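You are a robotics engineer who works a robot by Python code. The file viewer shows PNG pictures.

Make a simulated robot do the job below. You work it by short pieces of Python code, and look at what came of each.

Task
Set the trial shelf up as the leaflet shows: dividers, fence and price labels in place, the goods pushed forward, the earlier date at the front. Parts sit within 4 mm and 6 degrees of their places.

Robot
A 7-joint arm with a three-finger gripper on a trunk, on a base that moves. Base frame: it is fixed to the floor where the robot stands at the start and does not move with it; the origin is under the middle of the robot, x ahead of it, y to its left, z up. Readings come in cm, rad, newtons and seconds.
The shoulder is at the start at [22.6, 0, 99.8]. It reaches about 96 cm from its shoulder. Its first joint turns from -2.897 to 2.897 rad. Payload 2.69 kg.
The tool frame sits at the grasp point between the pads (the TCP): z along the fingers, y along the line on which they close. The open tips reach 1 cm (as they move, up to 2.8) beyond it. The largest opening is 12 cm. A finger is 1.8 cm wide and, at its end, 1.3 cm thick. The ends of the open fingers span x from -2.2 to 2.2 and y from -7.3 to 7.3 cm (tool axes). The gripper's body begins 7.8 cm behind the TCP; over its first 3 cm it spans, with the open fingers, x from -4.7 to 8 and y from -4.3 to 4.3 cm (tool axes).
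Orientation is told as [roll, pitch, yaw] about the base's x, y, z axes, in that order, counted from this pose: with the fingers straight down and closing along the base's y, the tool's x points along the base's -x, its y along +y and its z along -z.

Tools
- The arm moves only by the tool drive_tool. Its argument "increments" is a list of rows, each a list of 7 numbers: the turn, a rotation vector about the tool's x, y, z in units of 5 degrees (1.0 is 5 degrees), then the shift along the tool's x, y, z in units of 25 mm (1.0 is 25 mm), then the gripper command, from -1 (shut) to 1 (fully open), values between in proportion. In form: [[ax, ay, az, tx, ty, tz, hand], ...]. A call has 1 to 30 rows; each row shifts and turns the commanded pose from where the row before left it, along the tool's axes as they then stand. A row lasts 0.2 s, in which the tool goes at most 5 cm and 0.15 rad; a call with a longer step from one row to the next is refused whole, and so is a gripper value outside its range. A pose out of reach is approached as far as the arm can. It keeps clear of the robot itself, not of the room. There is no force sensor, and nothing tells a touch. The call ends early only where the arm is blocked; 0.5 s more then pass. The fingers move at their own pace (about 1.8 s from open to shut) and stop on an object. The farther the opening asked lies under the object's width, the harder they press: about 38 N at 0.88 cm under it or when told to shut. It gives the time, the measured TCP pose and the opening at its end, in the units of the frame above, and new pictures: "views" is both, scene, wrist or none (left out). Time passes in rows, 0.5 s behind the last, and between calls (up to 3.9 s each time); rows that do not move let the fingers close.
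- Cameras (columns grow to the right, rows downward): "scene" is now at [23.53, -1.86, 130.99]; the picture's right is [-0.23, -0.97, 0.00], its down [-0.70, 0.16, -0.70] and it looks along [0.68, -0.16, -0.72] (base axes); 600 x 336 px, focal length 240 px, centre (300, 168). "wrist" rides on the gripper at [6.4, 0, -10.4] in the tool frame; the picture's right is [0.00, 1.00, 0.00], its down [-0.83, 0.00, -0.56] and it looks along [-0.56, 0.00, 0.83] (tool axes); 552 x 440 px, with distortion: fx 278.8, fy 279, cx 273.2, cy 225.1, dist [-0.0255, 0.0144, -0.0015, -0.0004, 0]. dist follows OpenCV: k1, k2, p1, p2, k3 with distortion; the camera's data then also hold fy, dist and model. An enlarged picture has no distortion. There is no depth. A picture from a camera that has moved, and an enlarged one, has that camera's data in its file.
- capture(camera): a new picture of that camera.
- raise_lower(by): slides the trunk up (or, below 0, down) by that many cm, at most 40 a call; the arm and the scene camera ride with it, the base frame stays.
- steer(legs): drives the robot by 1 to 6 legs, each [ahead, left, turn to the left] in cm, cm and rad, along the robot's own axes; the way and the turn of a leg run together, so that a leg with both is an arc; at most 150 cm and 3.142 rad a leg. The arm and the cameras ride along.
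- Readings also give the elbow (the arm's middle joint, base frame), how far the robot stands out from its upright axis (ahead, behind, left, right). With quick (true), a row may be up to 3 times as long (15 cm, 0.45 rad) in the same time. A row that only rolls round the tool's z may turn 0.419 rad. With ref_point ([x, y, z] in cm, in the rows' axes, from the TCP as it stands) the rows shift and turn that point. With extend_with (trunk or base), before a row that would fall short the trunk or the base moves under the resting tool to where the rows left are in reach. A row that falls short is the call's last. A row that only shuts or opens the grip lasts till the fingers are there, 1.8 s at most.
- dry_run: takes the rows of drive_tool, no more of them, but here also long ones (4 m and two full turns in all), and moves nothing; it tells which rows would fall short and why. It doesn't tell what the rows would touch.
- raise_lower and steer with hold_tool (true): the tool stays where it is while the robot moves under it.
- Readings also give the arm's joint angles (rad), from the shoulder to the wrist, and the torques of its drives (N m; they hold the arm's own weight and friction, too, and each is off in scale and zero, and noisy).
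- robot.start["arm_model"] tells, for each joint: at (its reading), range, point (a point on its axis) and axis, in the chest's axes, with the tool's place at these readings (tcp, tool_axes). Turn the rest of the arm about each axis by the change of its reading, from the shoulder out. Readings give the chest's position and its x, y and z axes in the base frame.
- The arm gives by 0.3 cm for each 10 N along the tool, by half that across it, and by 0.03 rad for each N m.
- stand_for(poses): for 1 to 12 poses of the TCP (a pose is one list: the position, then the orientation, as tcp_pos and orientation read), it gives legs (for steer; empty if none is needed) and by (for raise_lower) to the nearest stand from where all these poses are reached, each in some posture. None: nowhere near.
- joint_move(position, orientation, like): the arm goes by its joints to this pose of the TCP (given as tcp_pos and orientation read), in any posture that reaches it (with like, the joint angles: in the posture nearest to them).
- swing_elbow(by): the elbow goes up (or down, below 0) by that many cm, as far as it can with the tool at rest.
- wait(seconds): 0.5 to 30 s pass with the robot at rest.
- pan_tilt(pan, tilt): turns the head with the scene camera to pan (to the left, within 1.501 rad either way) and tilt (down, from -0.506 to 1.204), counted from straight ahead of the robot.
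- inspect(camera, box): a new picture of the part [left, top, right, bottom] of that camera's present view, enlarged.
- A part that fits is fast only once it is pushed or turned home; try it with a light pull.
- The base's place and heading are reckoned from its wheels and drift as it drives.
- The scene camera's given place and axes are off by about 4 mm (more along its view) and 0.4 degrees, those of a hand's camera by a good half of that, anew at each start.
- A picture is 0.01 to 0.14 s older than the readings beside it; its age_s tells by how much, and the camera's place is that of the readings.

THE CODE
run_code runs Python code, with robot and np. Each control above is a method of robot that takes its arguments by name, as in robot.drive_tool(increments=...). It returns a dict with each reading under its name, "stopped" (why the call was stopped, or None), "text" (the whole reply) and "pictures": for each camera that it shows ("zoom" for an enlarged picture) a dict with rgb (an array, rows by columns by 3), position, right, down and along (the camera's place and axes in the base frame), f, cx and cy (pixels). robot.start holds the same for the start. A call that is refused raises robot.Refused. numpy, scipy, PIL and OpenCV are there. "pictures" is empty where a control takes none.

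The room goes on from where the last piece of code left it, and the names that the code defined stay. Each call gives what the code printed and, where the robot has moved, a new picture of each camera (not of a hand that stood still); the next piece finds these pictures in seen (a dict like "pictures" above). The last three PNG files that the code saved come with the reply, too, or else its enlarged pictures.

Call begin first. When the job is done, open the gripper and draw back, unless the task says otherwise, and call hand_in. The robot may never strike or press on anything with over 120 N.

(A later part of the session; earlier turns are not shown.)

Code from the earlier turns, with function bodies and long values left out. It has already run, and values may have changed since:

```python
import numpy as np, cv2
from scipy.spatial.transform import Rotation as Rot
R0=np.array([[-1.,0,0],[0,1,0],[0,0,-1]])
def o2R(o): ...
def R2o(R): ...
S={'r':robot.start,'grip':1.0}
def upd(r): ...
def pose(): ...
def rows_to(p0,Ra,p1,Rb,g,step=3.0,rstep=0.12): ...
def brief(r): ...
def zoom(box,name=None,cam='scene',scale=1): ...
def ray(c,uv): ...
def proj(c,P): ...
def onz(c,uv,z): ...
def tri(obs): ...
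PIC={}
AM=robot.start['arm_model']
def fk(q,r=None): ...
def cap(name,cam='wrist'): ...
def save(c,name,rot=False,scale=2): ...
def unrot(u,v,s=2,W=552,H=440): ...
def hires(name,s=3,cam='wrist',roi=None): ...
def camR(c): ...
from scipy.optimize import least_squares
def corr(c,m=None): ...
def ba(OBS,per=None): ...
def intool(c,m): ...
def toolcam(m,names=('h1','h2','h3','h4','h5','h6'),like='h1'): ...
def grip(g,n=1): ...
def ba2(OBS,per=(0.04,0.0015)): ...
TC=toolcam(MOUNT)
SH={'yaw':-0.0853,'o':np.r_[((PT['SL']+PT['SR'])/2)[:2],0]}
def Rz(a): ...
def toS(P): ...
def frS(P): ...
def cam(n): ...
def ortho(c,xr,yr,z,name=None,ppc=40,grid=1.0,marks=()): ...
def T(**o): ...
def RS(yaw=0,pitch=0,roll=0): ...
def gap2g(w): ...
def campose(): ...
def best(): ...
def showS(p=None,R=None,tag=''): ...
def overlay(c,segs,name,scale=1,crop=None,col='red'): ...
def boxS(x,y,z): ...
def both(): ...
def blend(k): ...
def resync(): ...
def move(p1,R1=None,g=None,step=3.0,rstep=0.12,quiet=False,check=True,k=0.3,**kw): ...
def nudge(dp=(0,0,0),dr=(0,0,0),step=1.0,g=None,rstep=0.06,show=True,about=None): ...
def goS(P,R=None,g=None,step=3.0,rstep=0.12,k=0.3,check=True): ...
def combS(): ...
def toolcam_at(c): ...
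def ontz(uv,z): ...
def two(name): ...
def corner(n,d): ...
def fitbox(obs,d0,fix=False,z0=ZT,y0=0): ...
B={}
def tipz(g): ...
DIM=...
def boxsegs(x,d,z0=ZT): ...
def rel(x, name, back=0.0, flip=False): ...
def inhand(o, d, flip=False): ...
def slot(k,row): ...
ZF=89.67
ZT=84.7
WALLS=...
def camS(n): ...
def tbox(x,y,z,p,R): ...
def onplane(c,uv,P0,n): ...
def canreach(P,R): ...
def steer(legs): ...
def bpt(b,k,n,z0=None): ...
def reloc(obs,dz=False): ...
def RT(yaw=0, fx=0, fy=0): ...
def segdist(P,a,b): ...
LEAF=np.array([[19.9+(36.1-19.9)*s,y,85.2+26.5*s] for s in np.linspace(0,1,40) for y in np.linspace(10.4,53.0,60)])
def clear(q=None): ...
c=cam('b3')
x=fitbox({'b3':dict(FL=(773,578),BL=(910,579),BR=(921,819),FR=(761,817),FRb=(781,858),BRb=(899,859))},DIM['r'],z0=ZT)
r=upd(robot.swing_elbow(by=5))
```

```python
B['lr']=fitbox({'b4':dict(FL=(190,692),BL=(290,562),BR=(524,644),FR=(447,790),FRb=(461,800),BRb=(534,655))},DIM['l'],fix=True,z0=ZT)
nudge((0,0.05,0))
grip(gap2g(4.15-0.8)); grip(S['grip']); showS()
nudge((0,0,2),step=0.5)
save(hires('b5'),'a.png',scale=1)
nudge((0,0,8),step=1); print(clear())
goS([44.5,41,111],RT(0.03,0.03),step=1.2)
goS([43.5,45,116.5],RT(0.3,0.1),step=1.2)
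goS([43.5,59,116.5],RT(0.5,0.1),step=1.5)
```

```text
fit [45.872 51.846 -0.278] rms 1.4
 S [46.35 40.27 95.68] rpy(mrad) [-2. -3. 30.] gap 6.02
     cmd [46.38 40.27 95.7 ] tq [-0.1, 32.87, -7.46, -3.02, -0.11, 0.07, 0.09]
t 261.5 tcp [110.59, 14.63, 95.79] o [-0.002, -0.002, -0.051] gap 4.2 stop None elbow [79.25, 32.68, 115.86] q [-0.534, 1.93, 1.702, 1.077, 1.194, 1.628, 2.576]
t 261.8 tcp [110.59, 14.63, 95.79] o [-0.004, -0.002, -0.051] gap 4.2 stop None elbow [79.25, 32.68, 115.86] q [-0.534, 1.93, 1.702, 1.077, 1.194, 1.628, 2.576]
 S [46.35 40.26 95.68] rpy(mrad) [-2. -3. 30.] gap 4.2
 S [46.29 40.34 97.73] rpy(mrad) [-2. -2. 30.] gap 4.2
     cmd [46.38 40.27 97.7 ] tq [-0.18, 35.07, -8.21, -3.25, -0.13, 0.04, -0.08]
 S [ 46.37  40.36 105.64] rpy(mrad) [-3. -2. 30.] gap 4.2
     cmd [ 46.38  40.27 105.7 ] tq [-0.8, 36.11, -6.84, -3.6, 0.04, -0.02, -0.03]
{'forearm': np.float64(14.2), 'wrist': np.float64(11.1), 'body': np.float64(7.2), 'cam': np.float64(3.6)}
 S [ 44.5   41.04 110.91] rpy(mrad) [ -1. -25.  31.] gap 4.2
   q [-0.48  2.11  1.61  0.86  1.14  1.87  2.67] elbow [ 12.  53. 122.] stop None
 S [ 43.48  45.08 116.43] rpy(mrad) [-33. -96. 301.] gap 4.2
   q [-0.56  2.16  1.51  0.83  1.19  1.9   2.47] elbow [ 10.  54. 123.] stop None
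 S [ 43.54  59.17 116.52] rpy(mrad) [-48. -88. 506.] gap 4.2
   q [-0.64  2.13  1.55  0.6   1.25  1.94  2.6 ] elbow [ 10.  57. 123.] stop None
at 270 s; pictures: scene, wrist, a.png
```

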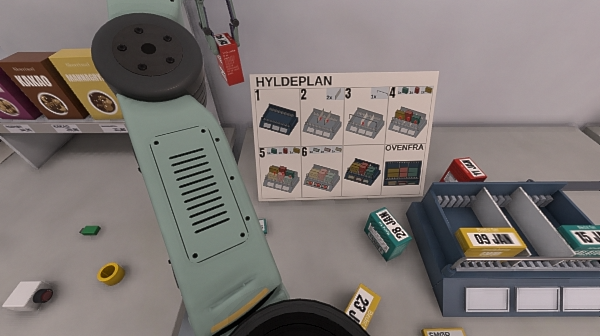

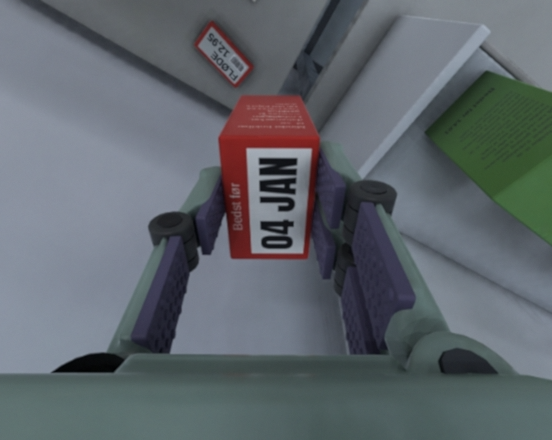

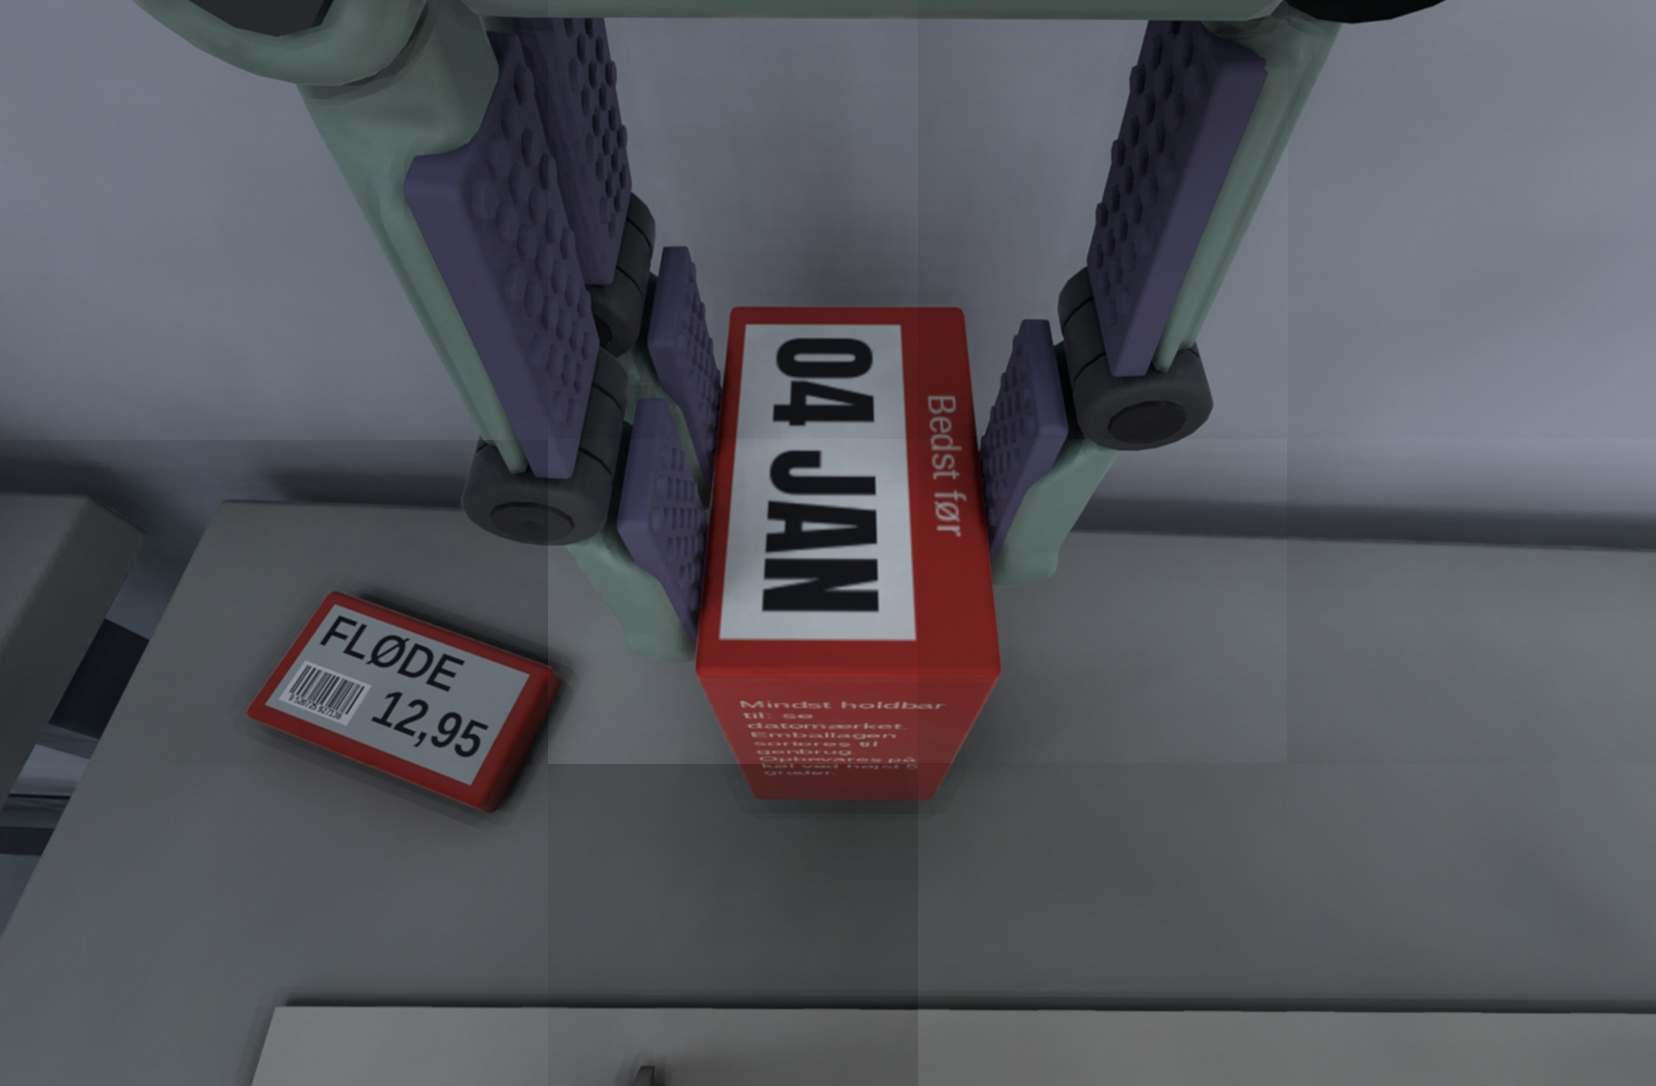

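```python
def inhand2(o,d,yaw):
    Rb0=R0.T@Rz(yaw)
    def res(x):
        Rb=Rot.from_rotvec(x[3:]).as_matrix()@Rb0
        return np.concatenate([proj(TC,Rb@corner(n,d)+x[:3])[0]-uv for n,uv in o.items()]+[x[3:]/0.03])
    s=least_squares(res,[0,0,d[2]+1,0,0,0]);x=s.x
    Rb=Rot.from_rotvec(x[3:]).as_matrix()@Rb0
    print('in hand bottom',x[:3].round(2),'top',(Rb@[0,0,d[2]]+x[:3]).round(2),'rot mrad',(x[3:]*1000).round(0),'rms',np.sqrt(np.mean(s.fun**2)).round(1))
    return x[:3],Rb
DIM['r']=np.array([4.2,6.6,9.75])
H=inhand2(dict(FL=(731,307),BL=(963,308),BR=(1001,674),FR=(695,672),FRb=(756,798),BRb=(932,800)),DIM['r'],-np.pi/2)
goS([20,59,114],RT(0.7,0.1),step=2)
goS([13,30,111],RT(1.2,0.0),step=2.5)
goS([4.3,-0.45,110],RT(np.pi/2),step=2.5)
goS([4.3,-0.45,108.3],RT(np.pi/2),step=1)
hires('r2'); c=cam('r2'); overlay(c,combS()+WALLS+boxsegs(slot('y',0),DIM['y'],ZF)+boxsegs(slot('g',0),DIM['g'],ZF),'a.png'); showS(*toolcam_at(c))
```

```text
in hand bottom [-0.36 -0.06 11.06] top [-0.45 -0.    1.31] rot mrad [ 6. 10. -1.] rms 0.8
 S [ 19.96  58.95 114.01] rpy(mrad) [-61. -77. 698.] gap 4.2
   q [-1.44  1.96  0.95  1.75  1.07  1.97  1.89] elbow [-10.  73. 119.] stop None
 S [ 13.04  29.95 110.9 ] rpy(mrad) [  -3.   -5. 1202.] gap 4.2
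   q [-0.87  2.07  0.95  2.    0.84  1.84  0.53] elbow [  5.  63. 123.] stop None
 S [  4.34  -0.43 110.04] rpy(mrad) [   1.    4. 1574.] gap 4.2
   q [ 0.18  2.06  1.24  1.57  1.06  1.86 -0.34] elbow [ 13.  33. 122.] stop None
 S [  4.19  -0.53 108.38] rpy(mrad) [   3.    3. 1573.] gap 4.2
   q [ 0.17  2.04  1.26  1.61  1.07  1.83 -0.36] elbow [ 13.  33. 121.] stop None
 S [  4.14  -0.52 108.46] rpy(mrad) [   3.    3. 1574.] gap 4.2
at 280 s; pictures: scene, wrist, a.png
```

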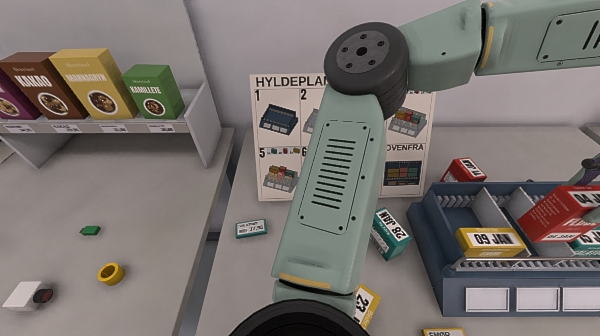

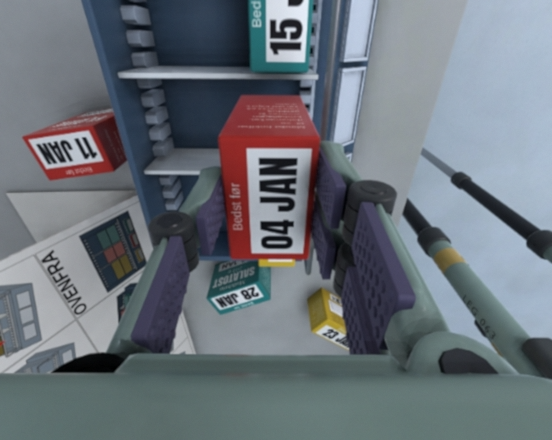

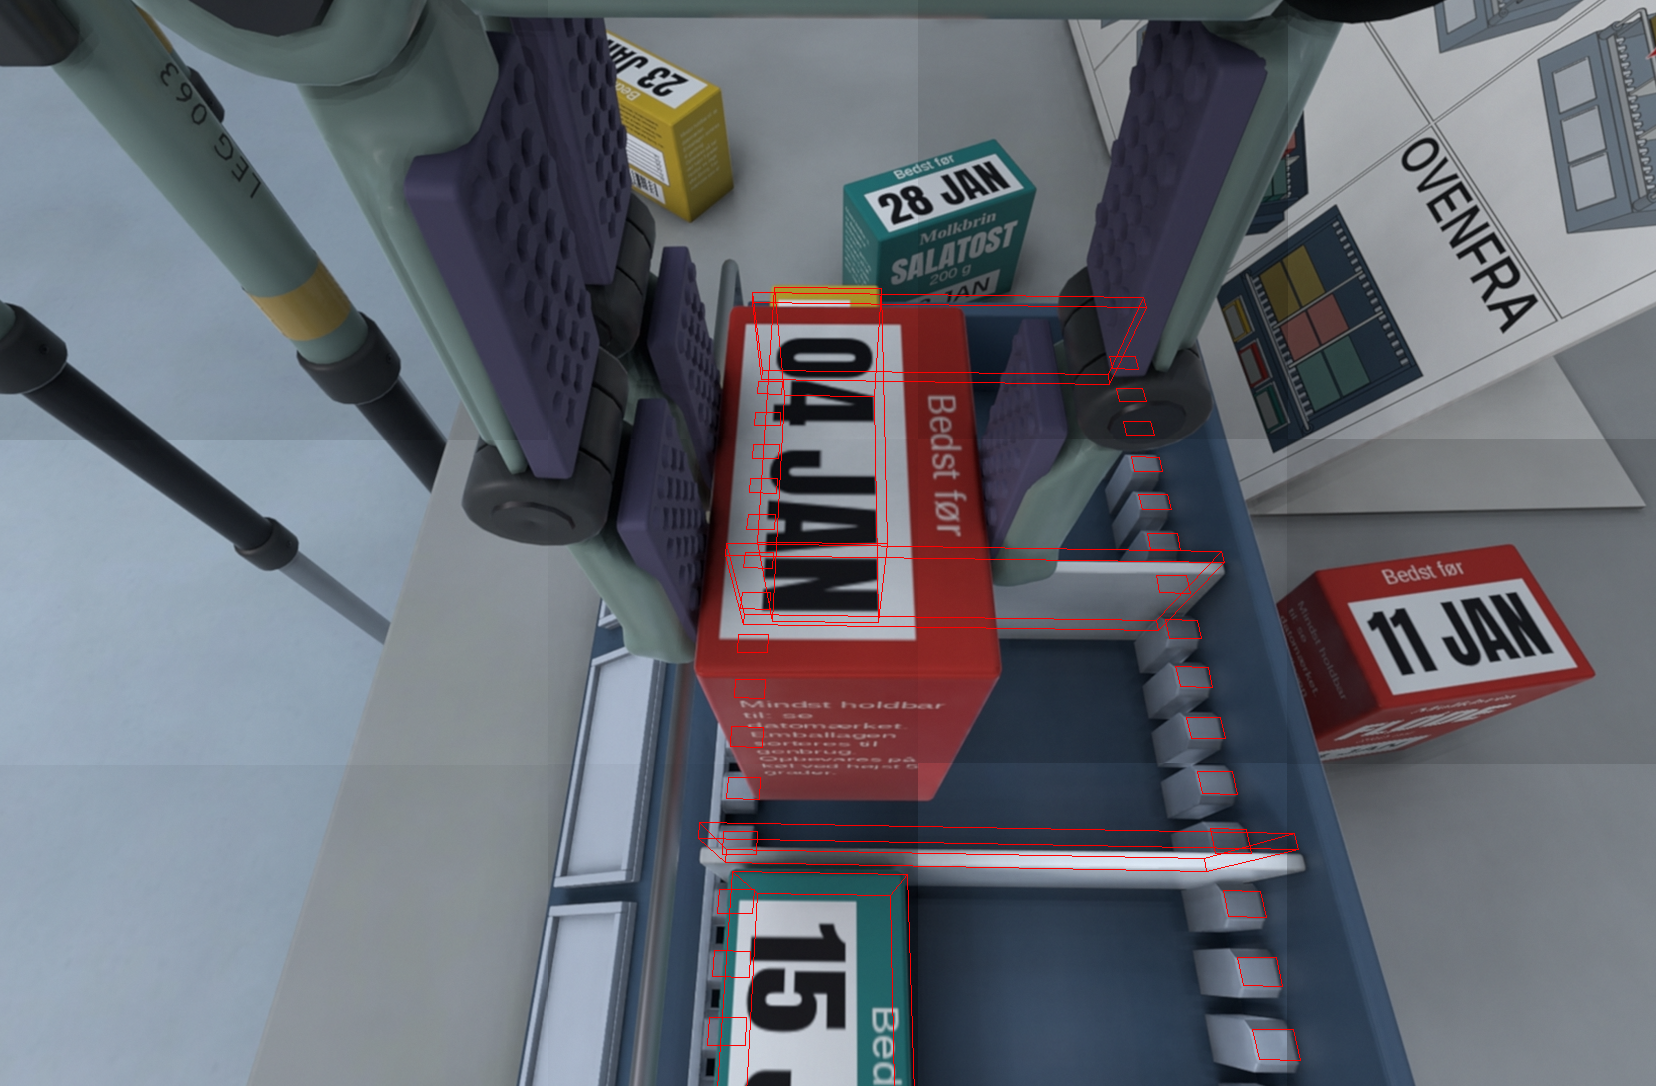

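```python
def walls(): return boxS((0.7,15.4),(2.82,3.18),(89.7,95.75))+boxS((0.7,15.4),(-4.68,-4.32),(89.7,95.75))+boxS((0.65,15.45),(13.5,14),(89.7,94.7))+boxS((0.65,15.45),(-14,-13.5),(89.7,94.7))
nudge((0,-0.62,-0.9),step=0.5)
r=upd(robot.pan_tilt(pan=-0.85,tilt=0.7))
hires('r3'); c=cam('r3'); overlay(c,combS()+walls(),'a.png'); pt,Rt=toolcam_at(c); showS(pt,Rt); print('box bottom',toS(pt+Rt@H[0]))
z=zoom([240,110,380,220],'b.png',scale=2)
```

```text
S [  4.36  -1.24 107.42] rpy(mrad) [   2.    3. 1574.] gap 4.2
     cmd [  4.27  -1.1  107.42] tq [0.15, 24.63, -9.35, -4.01, -0.06, -0.08, 0.1]
 S [  4.25  -1.13 107.44] rpy(mrad) [  -2.   -5. 1573.] gap 4.2
box bottom [ 4.336 -0.725 96.387]
at 283 s; pictures: scene, wrist, a.png, b.png
```

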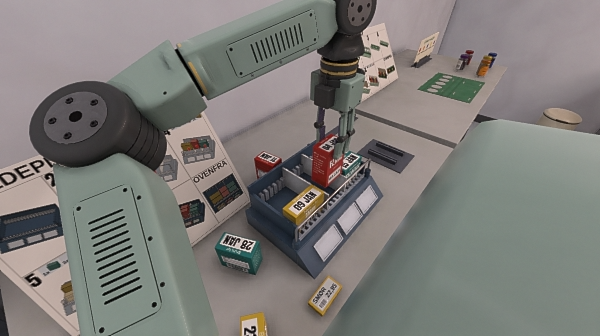

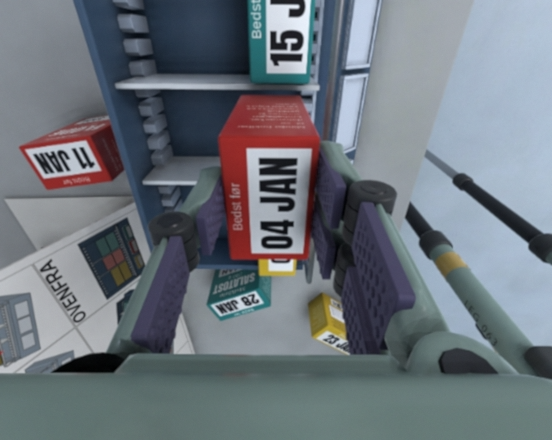

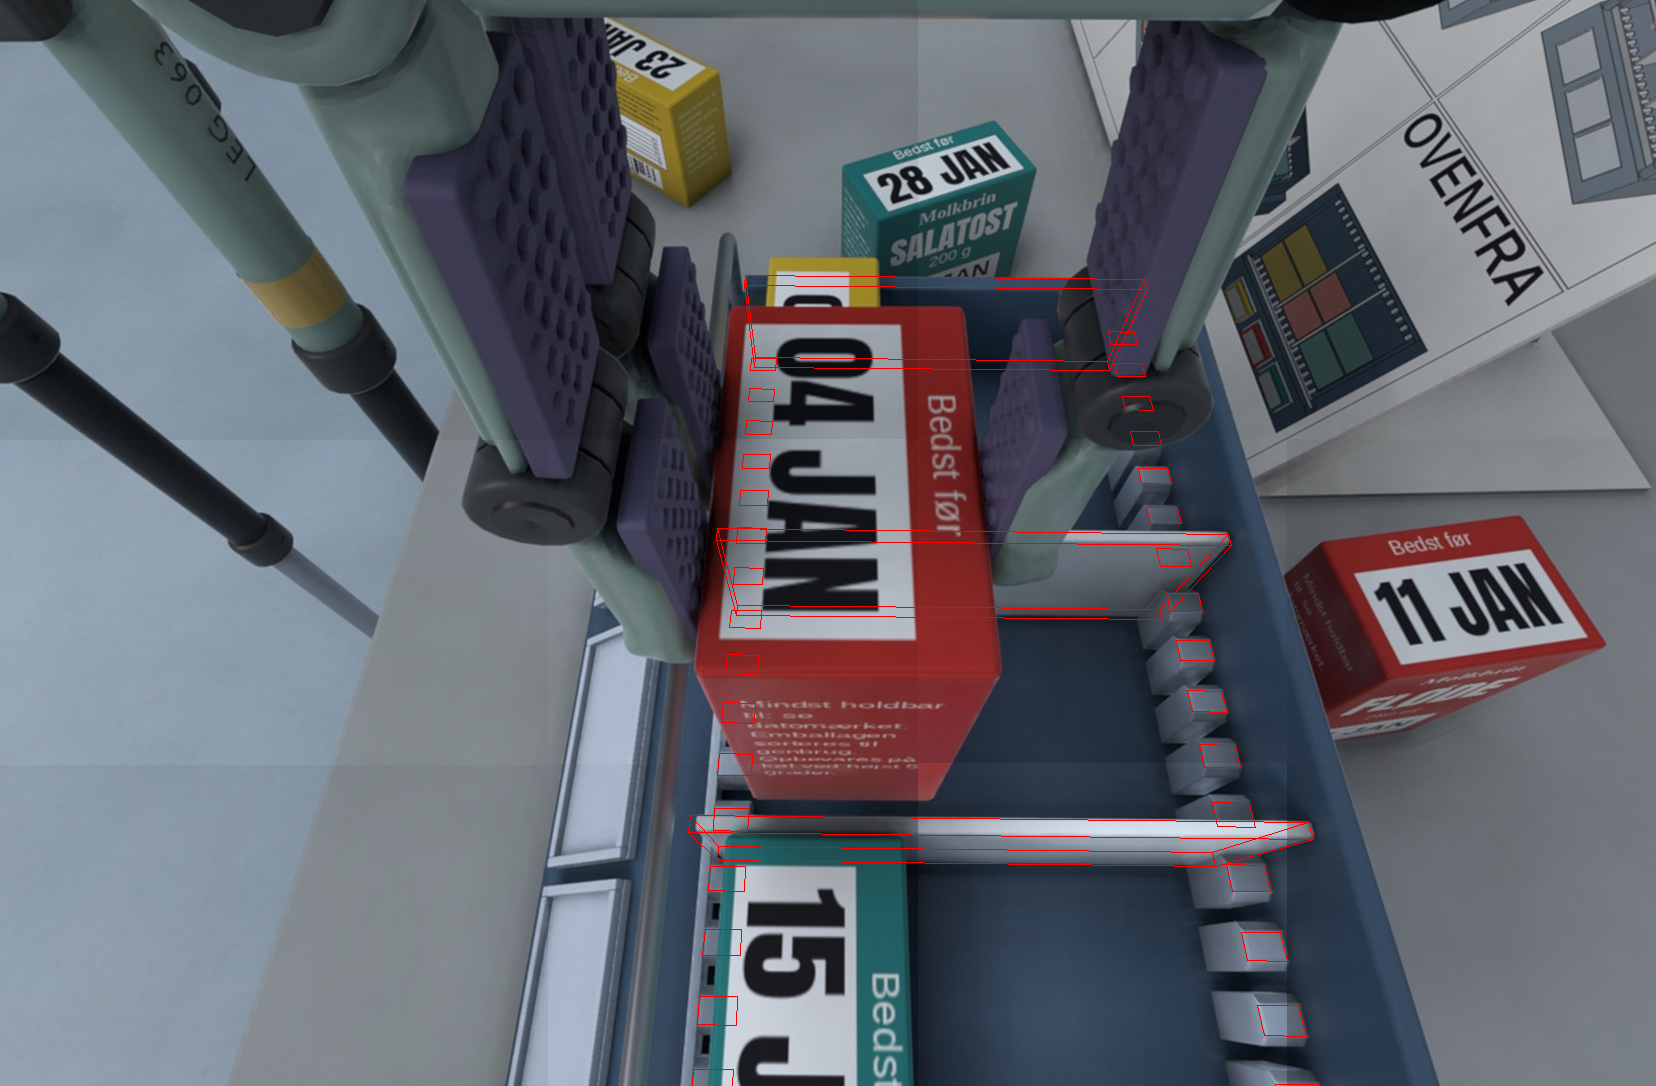

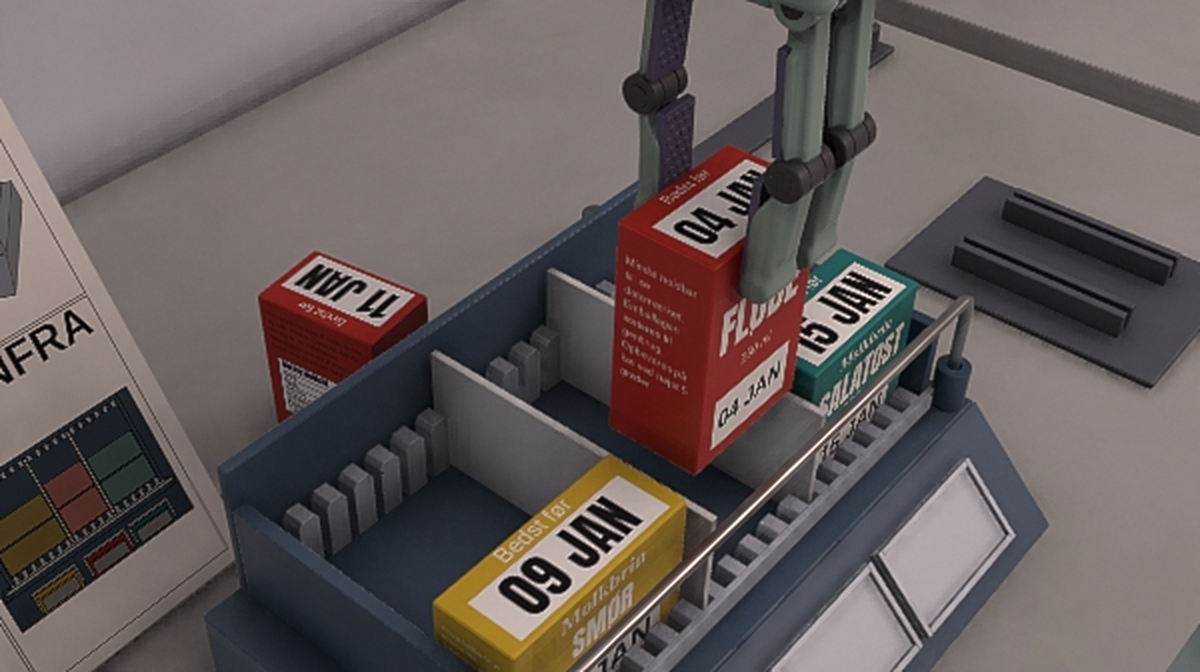

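```python
nudge((0,0,-1.3),step=0.4)
nudge((0,0,-5.1),step=0.6)
nudge((-0.45,0,0),step=0.15)
nudge((-0.12,0,0),step=0.15)
nudge((-0.1,0,0),step=0.15)
hires('r4'); c=cam('r4'); overlay(c,combS()+walls(),'a.png'); pt,Rt=toolcam_at(c); showS(pt,Rt); print('box bottom',toS(pt+Rt@H[0]))
```

```text
S [  4.34  -1.11 106.18] rpy(mrad) [   1.   -4. 1573.] gap 4.2
     cmd [  4.27  -1.1  106.12] tq [-0.48, 25.21, -9.23, -4.17, -0.1, -0.05, -0.01]
 S [  4.26  -1.14 101.13] rpy(mrad) [  -0.   -3. 1573.] gap 4.2
     cmd [  4.27  -1.1  101.02] tq [-0.06, 25.38, -9.71, -3.77, -0.16, 0.01, -0.11]
 S [  3.79  -1.19 100.98] rpy(mrad) [  -0.   -4. 1574.] gap 4.2
     cmd [  3.82  -1.1  101.02] tq [0.46, 25.01, -9.88, -4.02, -0.06, 0.03, 0.03]
 S [  3.81  -1.1  101.09] rpy(mrad) [  -1.   -3. 1573.] gap 4.2
     cmd [  3.7   -1.1  101.02] tq [-0.13, 25.31, -9.39, -3.78, -0.29, -0.06, -0.08]
 S [  3.79  -1.08 101.11] rpy(mrad) [  -8.   -4. 1571.] gap 4.2
     cmd [  3.6   -1.1  101.02] tq [2.02, 24.64, -10.17, -3.0, -0.96, -0.24, -0.22]
 S [  3.69  -1.09 101.16] rpy(mrad) [  -7.   -4. 1572.] gap 4.2
box bottom [ 3.831 -0.68  90.106]
at 288 s; pictures: scene, wrist, a.png
```

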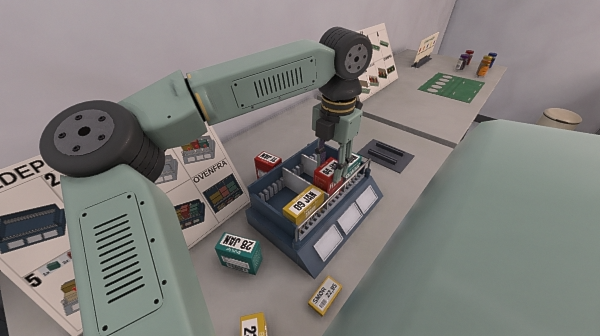

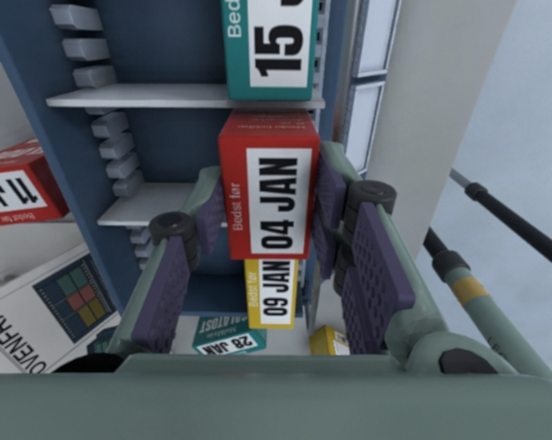

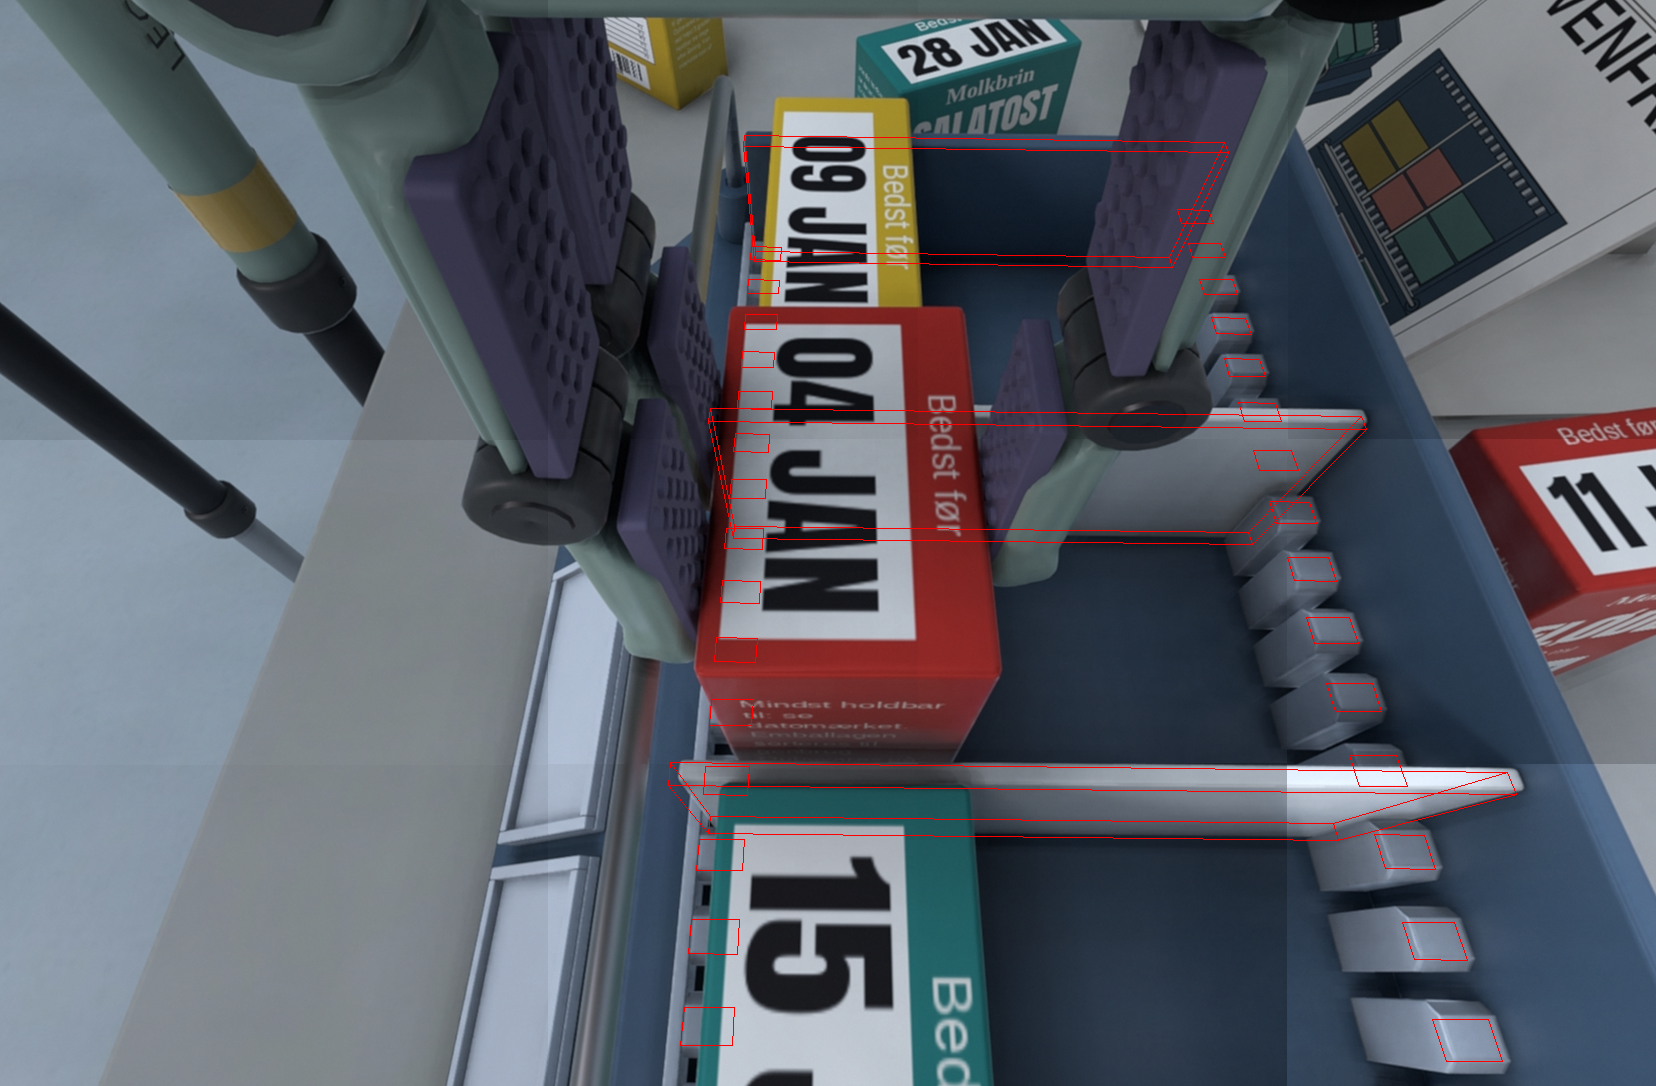

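```python
nudge((0.1,0,-0.25),step=0.15)
nudge((0,0,-0.2),step=0.15)
grip(gap2g(5.2))
nudge((0,0,3.5),step=0.7)
goS([6,3,109],RT(np.pi/2),g=1,step=2)
goS([8,0,109],RT(0),step=2)
hires('r5'); c=cam('r5'); overlay(c,combS()+sum([boxsegs(slot(k,0),DIM[k],ZF)[:1] for k in 'yrg'],[]),'a.png')
```

```text
S [  3.72  -1.23 100.86] rpy(mrad) [  -5.   -5. 1570.] gap 4.2
     cmd [  3.7   -1.1  100.77] tq [0.95, 23.68, -9.56, -3.84, -0.63, -0.2, -0.08]
 S [  3.78  -1.2  100.75] rpy(mrad) [  -3.   -5. 1572.] gap 4.2
     cmd [  3.7   -1.1  100.57] tq [0.22, 23.11, -9.67, -3.61, -0.59, -0.19, -0.04]
t 289.6 tcp [64.7, -23.18, 100.75] o [-0.003, -0.004, 1.489] gap 5.14 stop None elbow [78.37, 9.72, 118.03] q [0.169, 1.957, 1.354, 1.731, 1.152, 1.71, -0.407]
 S [  3.74  -1.06 104.25] rpy(mrad) [  -2.   -4. 1572.] gap 5.14
     cmd [  3.7   -1.1  104.07] tq [0.45, 23.66, -7.94, -4.04, -0.25, 0.08, 0.06]
 S [  6.07   3.   109.11] rpy(mrad) [  -2.    1. 1570.] gap 11.99
   q [ 0.07  2.03  1.2   1.66  1.06  1.86 -0.33] elbow [ 14.  36. 121.] stop None
 S [  8.01  -0.09 109.14] rpy(mrad) [ 5. -1.  0.] gap 11.99
   q [0.19 1.94 1.17 1.52 1.19 1.96 1.27] elbow [ 15.  32. 118.] stop None
at 295 s; pictures: scene, wrist, a.png
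```

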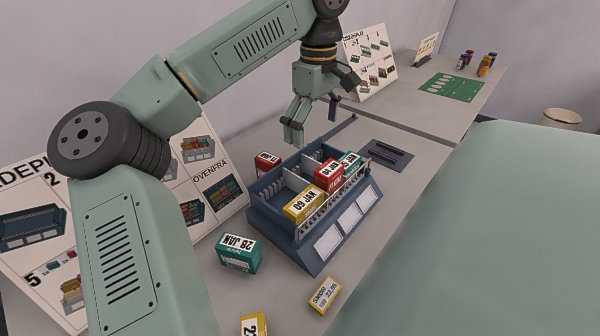

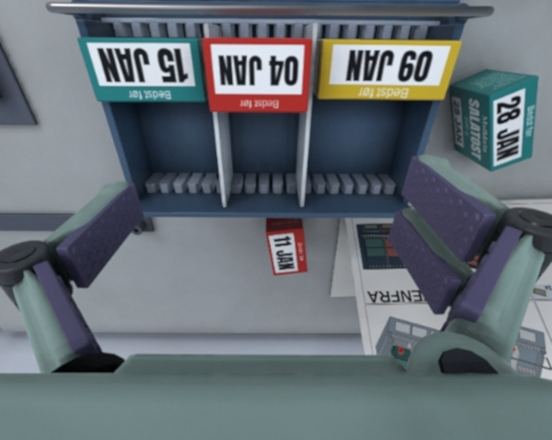

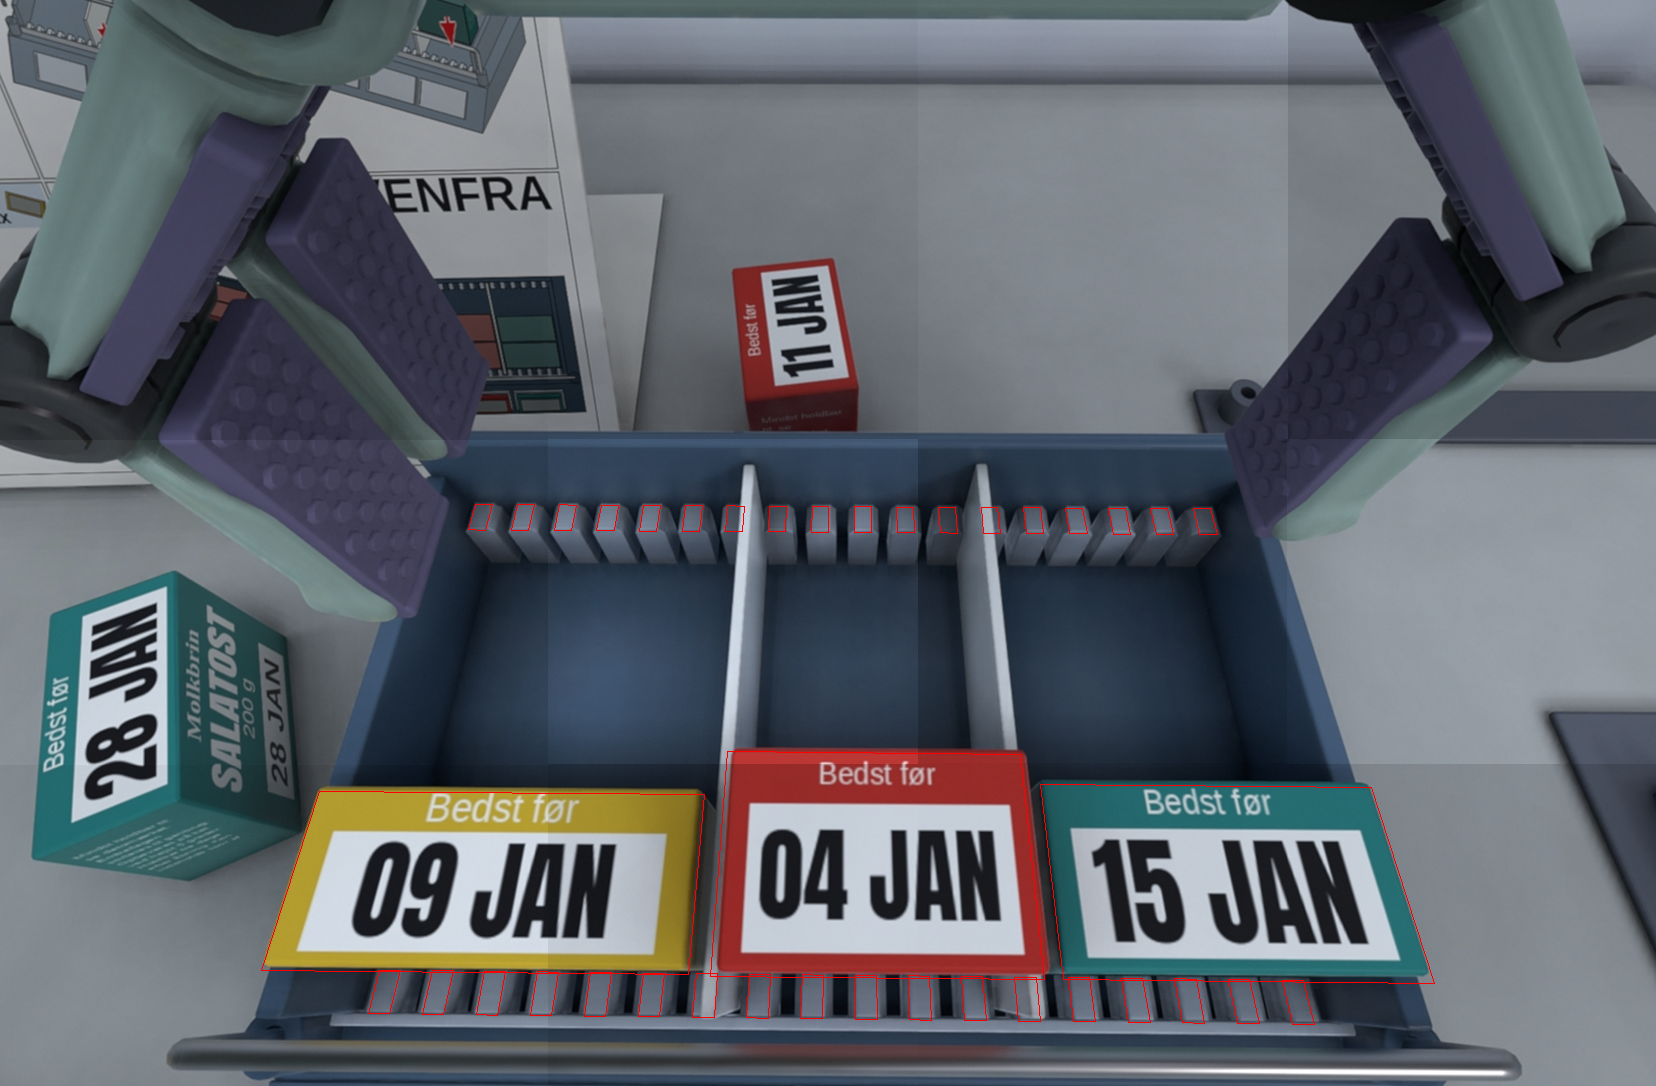

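```python
LO=np.array(AM['range'])[:,0];HI=np.array(AM['range'])[:,1]
def fakebase(bx,by,hd=0,z=103.42):
    C=Rz(hd);return {'chest axes':C.T,'chest position':np.array([bx,by,z])+C@[12.6,0,0]}
def ikS(P,R,base,q0,elbz=None):
    def res(q):
        t,Rt,J=fk(q,base)
        r=np.r_[t-P,20*Rot.from_matrix(Rt@R.T).as_rotvec(),0.02*(q-q0)]
        if elbz is not None: r=np.r_[r,0.1*(J[3][2]-elbz)]
        return r
    s=least_squares(res,np.clip(q0,LO+1e-3,HI-1e-3),bounds=(LO,HI));return s.x,np.linalg.norm(s.fun[:6])
def grid(x,y,z,n=8): return np.array([[a,b,c] for a in np.linspace(*x,n) for b in np.linspace(*y,n) for c in np.linspace(*z,n)])
NB=np.vstack([grid((32.5,39.5),(72,81),(100,113)),grid((32.5,39.5),(82,110),(100,118)),grid((31.7,49.6),(68,68.8),(85,102.9)),grid((49,50),(68,110),(85,140),14)])
def clr(q,base):
    t,Rt,J=fk(q,base)
    f=lambda O:min(segdist(O,J[4],J[5]).min(),segdist(O,J[3],J[4]).min()-0.8,segdist(O,J[1],J[3]).min()-1.5)
    return round(f(LEAF),1),round(f(NB),1),round(J[5][0],1),J[3].round(0)
lab=B['lr']
Q=Rz(SH['yaw']).T
for bx,by,hd in [(-43,60,0),(-43,68,0),(-43,76,0),(-43,76,-0.3),(-43,84,-0.3)]:
    base=fakebase(bx,by,hd)
    for fy in (-0.08,-0.16):
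        for ez in (110,116):
            q,e=ikS(np.array([lab[0],lab[1],87.8]),Q@RT(lab[2]+np.pi/2,0,fy),base,np.array([-0.3,1.85,1.6,1.0,1.3,1.5,1.0]),ez)
            print((bx,by,hd),fy,ez,'err %.2f'%e,clr(q,base),q.round(2))
```

```text
(-43, 60, 0) -0.08 110 err 0.00 (np.float64(5.9), np.float64(8.1), np.float64(45.9), array([ 14.,  70., 110.])) [-0.39  1.77  1.69  0.97  1.27  1.54  1.28]
(-43, 60, 0) -0.08 116 err 0.00 (np.float64(5.2), np.float64(10.5), np.float64(45.9), array([ 13.,  67., 116.])) [-0.31  1.98  2.16  0.97  0.82  1.34  1.4 ]
(-43, 60, 0) -0.16 110 err 0.00 (np.float64(7.3), np.float64(7.1), np.float64(45.9), array([ 13.,  71., 110.])) [-0.42  1.77  1.7   0.98  1.2   1.49  1.31]
(-43, 60, 0) -0.16 116 err 0.00 (np.float64(6.6), np.float64(9.2), np.float64(45.9), array([ 12.,  68., 116.])) [-0.34  1.98  2.16  0.98  0.75  1.31  1.44]
(-43, 68, 0) -0.08 110 err 0.00 (np.float64(6.4), np.float64(6.5), np.float64(45.9), array([ 15.,  72., 110.])) [-0.22  1.77  1.73  0.87  1.25  1.53  1.21]
(-43, 68, 0) -0.08 116 err 0.00 (np.float64(5.6), np.float64(9.6), np.float64(45.9), array([ 13.,  69., 116.])) [-0.11  1.99  2.3   0.87  0.7   1.33  1.35]
(-43, 68, 0) -0.16 110 err 0.00 (np.float64(7.8), np.float64(5.5), np.float64(45.9), array([ 15.,  74., 110.])) [-0.26  1.77  1.72  0.9   1.19  1.48  1.23]
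(-43, 68, 0) -0.16 116 err 0.00 (np.float64(7.1), np.float64(8.1), np.float64(45.9), array([ 13.,  71., 116.])) [-0.16  1.99  2.26  0.9   0.66  1.29  1.38]
(-43, 76, 0) -0.08 110 err 0.00 (np.float64(6.4), np.float64(6.5), np.float64(45.9), array([ 15.,  73., 110.])) [0.   1.78 1.84 0.67 1.17 1.53 1.21]
(-43, 76, 0) -0.08 116 err 0.04 (np.float64(5.4), np.float64(9.9), np.float64(45.8), array([ 13.,  69., 115.])) [0.14 1.97 2.57 0.67 0.46 1.35 1.37]
(-43, 76, 0) -0.16 110 err 0.00 (np.float64(8.0), np.float64(5.0), np.float64(45.9), array([ 15.,  75., 110.])) [-0.06  1.78  1.81  0.73  1.13  1.47  1.21]
(-43, 76, 0) -0.16 116 err 0.01 (np.float64(6.9), np.float64(8.6), np.float64(45.9), array([ 13.,  71., 116.])) [0.1  1.99 2.57 0.73 0.39 1.29 1.4 ]
(-43, 76, -0.3) -0.08 110 err 0.00 (np.float64(6.1), np.float64(7.5), np.float64(45.9), array([ 14.,  71., 110.])) [-0.44  1.77  1.78  0.76  1.21  1.53  1.26]
(-43, 76, -0.3) -0.08 116 err 0.00 (np.float64(4.8), np.float64(11.6), np.float64(45.9), array([ 12.,  67., 116.])) [-0.28  2.01  2.57  0.76  0.45  1.32  1.45]
(-43, 76, -0.3) -0.16 110 err 0.00 (np.float64(7.6), np.float64(6.3), np.float64(45.9), array([ 14.,  73., 110.])) [-0.49  1.77  1.77  0.8   1.15  1.48  1.27]
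(-43, 76, -0.3) -0.16 116 err 0.00 (np.float64(6.5), np.float64(9.6), np.float64(45.9), array([ 13.,  69., 116.])) [-0.34  2.    2.47  0.8   0.47  1.29  1.46]
(-43, 84, -0.3) -0.08 110 err 0.00 (np.float64(5.5), np.float64(9.1), np.float64(45.9), array([ 13.,  69., 110.])) [-0.16  1.81  2.14  0.46  0.89  1.51  1.33]
(-43, 84, -0.3) -0.08 116 err 0.17 (np.float64(5.0), np.float64(10.3), np.float64(45.6), array([ 13.,  68., 112.])) [-0.1   1.9   2.57  0.5   0.47  1.42  1.39]
(-43, 84, -0.3) -0.16 110 err 0.00 (np.float64(7.5), np.float64(6.6), np.float64(45.9), array([ 14.,  72., 110.])) [-0.25  1.79  1.96  0.56  0.99  1.47  1.29]
(-43, 84, -0.3) -0.16 116 err 0.09 (np.float64(6.7), np.float64(8.8), np.float64(45.7), array([ 13.,  70., 113.])) [-0.15  1.93  2.57  0.59  0.4   1.35  1.41]
at 295 s; pictures: none, as the robot has not moved
```

```python
r=steer([[-3.2,0,0],[0,18.6,0]])
r=upd(robot.pan_tilt(pan=-0.1,tilt=0.65))
goS([14,40,114],RT(1.0,0.1),g=gap2g(5.2))
goS([25,50,117],RT(1.3,0.15))
goS([44,51,116.5],RT(1.3,0.1),step=2)
c=hires('b6'); c=cam('b6'); overlay(c,boxsegs(B['lr'],DIM['l'],ZT)+[frS([[36.1,10.4,111.7],[36.1,53,111.7],[19.9,53,85.2]])]+[frS([[38.8,30,85],[38.8,52.5,85],[25,52.5,85]])]+[frS([[51.4,30,ZT],[51.4,59.4,ZT],[25,59.4,ZT]])],'a.png')
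```

```text
stop None base [-42.8  60.1  -0. ] hd -0.005
 S [  5.08  18.07 109.08] rpy(mrad) [ 2. -2. -1.] gap 11.99
 S [ 14.02  39.99 114.01] rpy(mrad) [ -89.  -50. 1007.] gap 5.18
   q [-0.49  2.01  0.96  1.79  1.06  1.99  0.6 ] elbow [  9.  72. 121.] stop None
 S [ 24.91  50.05 116.98] rpy(mrad) [-143.  -45. 1303.] gap 5.18
   q [-0.66  2.03  1.01  1.54  1.2   2.02  0.75] elbow [  6.  76. 121.] stop None
 S [ 43.96  50.91 116.43] rpy(mrad) [ -92.  -30. 1300.] gap 5.18
   q [0.03 2.09 1.46 0.19 1.61 2.   1.6 ] elbow [ 11.  55. 122.] stop None
at 307 s; pictures: scene, wrist, a.png
```

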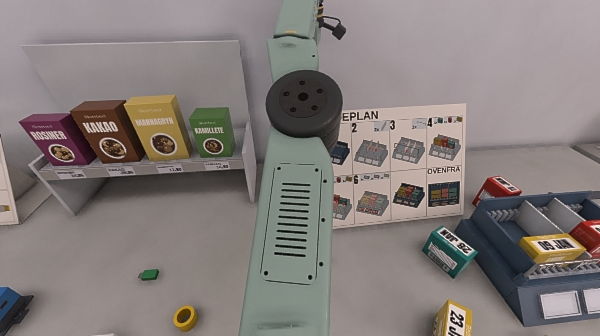

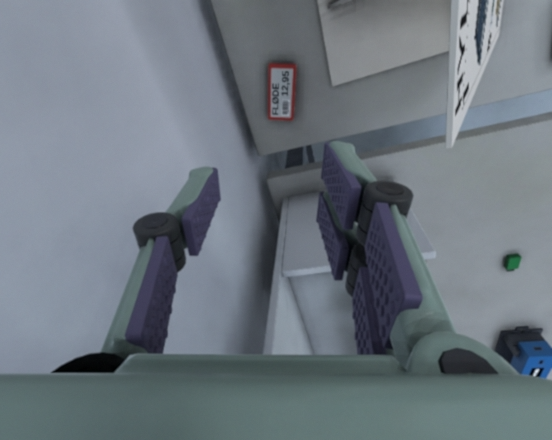

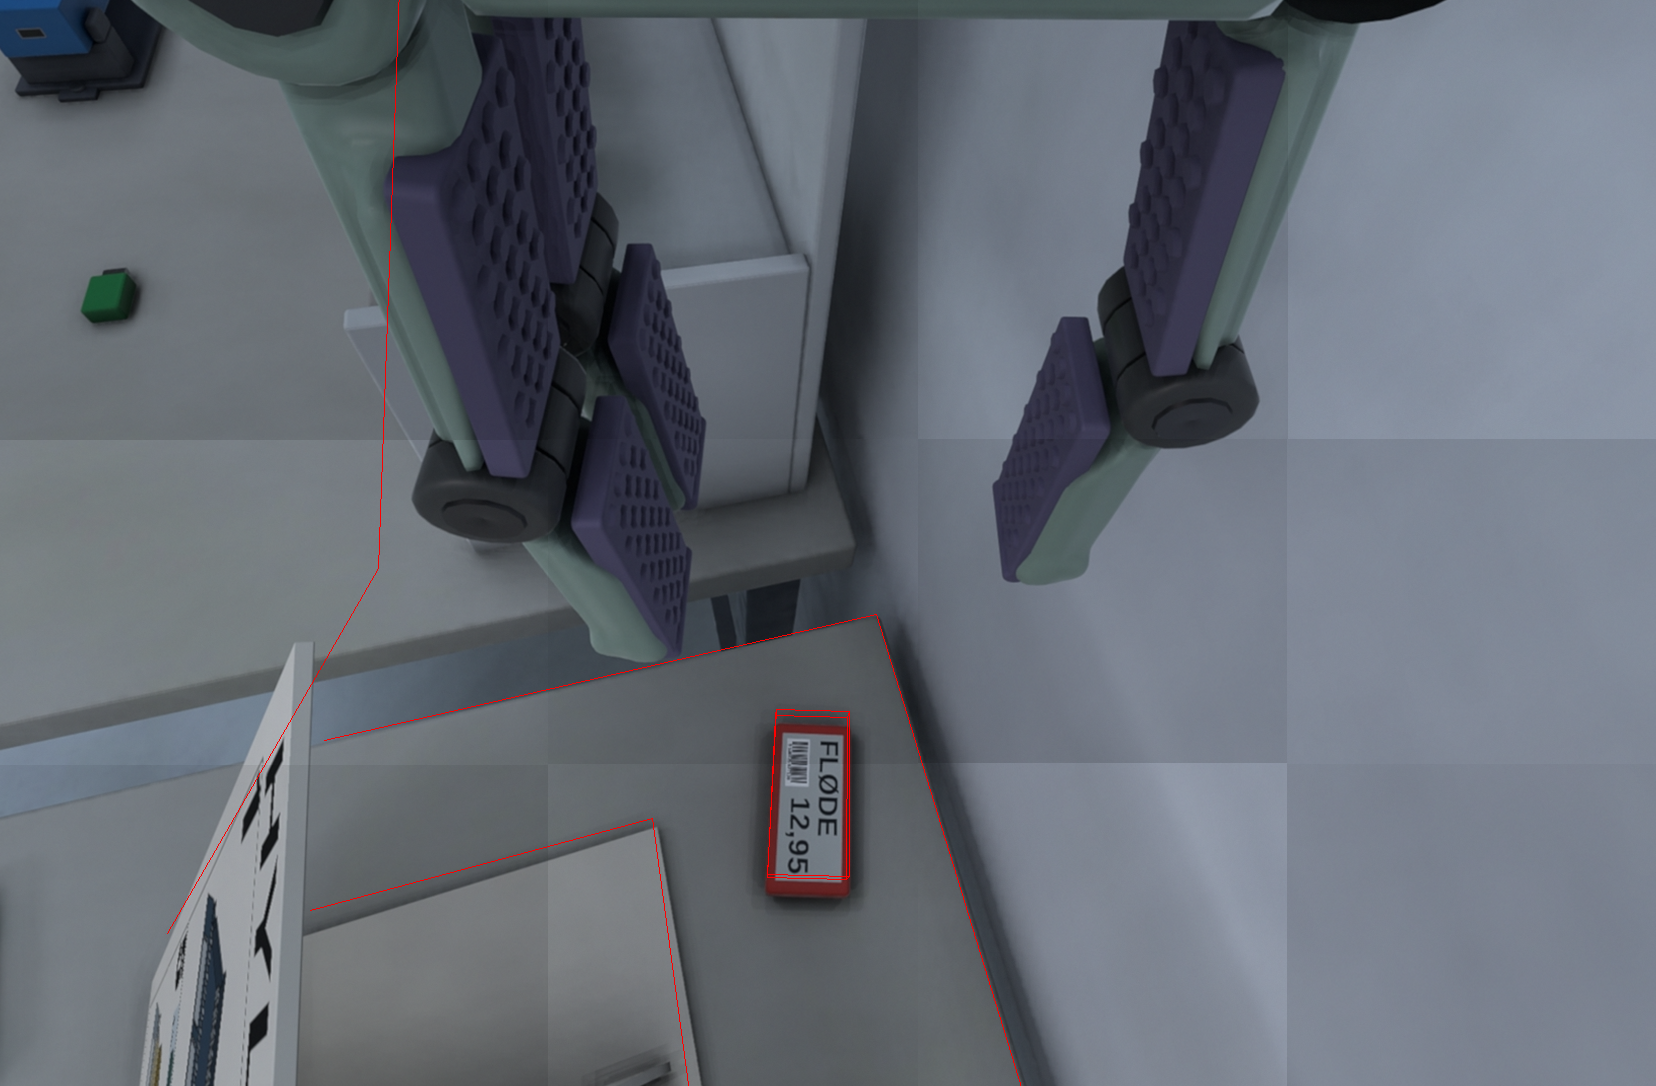

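```python
c=cam('b6')
print('corner',toS(onz(c,(313,642),111.7)),'foot',toS(onz(c,(657,828),85)),'table',toS(onz(c,(877,617),ZT)),'panel',toS(onz(c,(805,490),ZT)))
x=fitbox({'b6':dict(FL=(775,724),BL=(849,727),BR=(849,890),FR=(767,888))},DIM['l'],fix=True,z0=ZT)
def nowbase():
    r=S['r'];Q=Rz(SH['yaw']).T
    return {'chest axes':(Q@np.array(r['chest axes']).T).T,'chest position':toS(r['chest position'])}
def now(): 
    o=clr(np.array(S['r']['joint angles']),nowbase()); print('   clear leaflet %.1f neighbour %.1f wrist x %.1f elbow'%o[:3],o[3]); return o
yaw=x[2]+np.pi/2
def RL(yaw,a): # lean about the closing axis: the top goes toward the tool's -x
    return RT(yaw)@Rot.from_rotvec([0,a,0]).as_matrix()
print(RL(yaw,0.12)[:,2])
tgt=np.array([x[0],x[1],0])+Rz(x[2])@[0,0.8,0]; print(tgt)
goS([44.5,52.5,110],RT(yaw,0.03,-0.06),step=1.2); now()
goS([tgt[0]-0.3,tgt[1]+1.0,103],RL(yaw,0.12),step=1.2); now()
```

```text
corner [ 35.106  51.825 111.7  ] foot [38.932 52.066 85.   ] table [51.415 59.27  84.7  ] panel [49.557 67.48  84.7  ]
fit [45.694 51.29  -0.275] rms 1.5
[-0.042 -0.112 -0.993]
[45.911 52.06   0.   ]
 S [ 44.64  52.54 110.06] rpy(mrad) [ -47.   50. 1295.] gap 5.18
   q [-0.22  1.97  1.39  0.57  1.44  1.95  1.42] elbow [ 13.  63. 118.] stop None
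   clear leaflet 17.2 neighbour 14.9 wrist x 44.0 elbow [ 13.  64. 118.]
 S [ 45.61  53.04 103.  ] rpy(mrad) [  -4.  120. 1293.] gap 5.18
   q [-0.28  1.86  1.38  0.65  1.41  1.89  1.4 ] elbow [ 14.  66. 114.] stop None
   clear leaflet 12.7 neighbour 10.6 wrist x 46.4 elbow [ 14.  66. 114.]
at 311 s; pictures: scene, wrist
```

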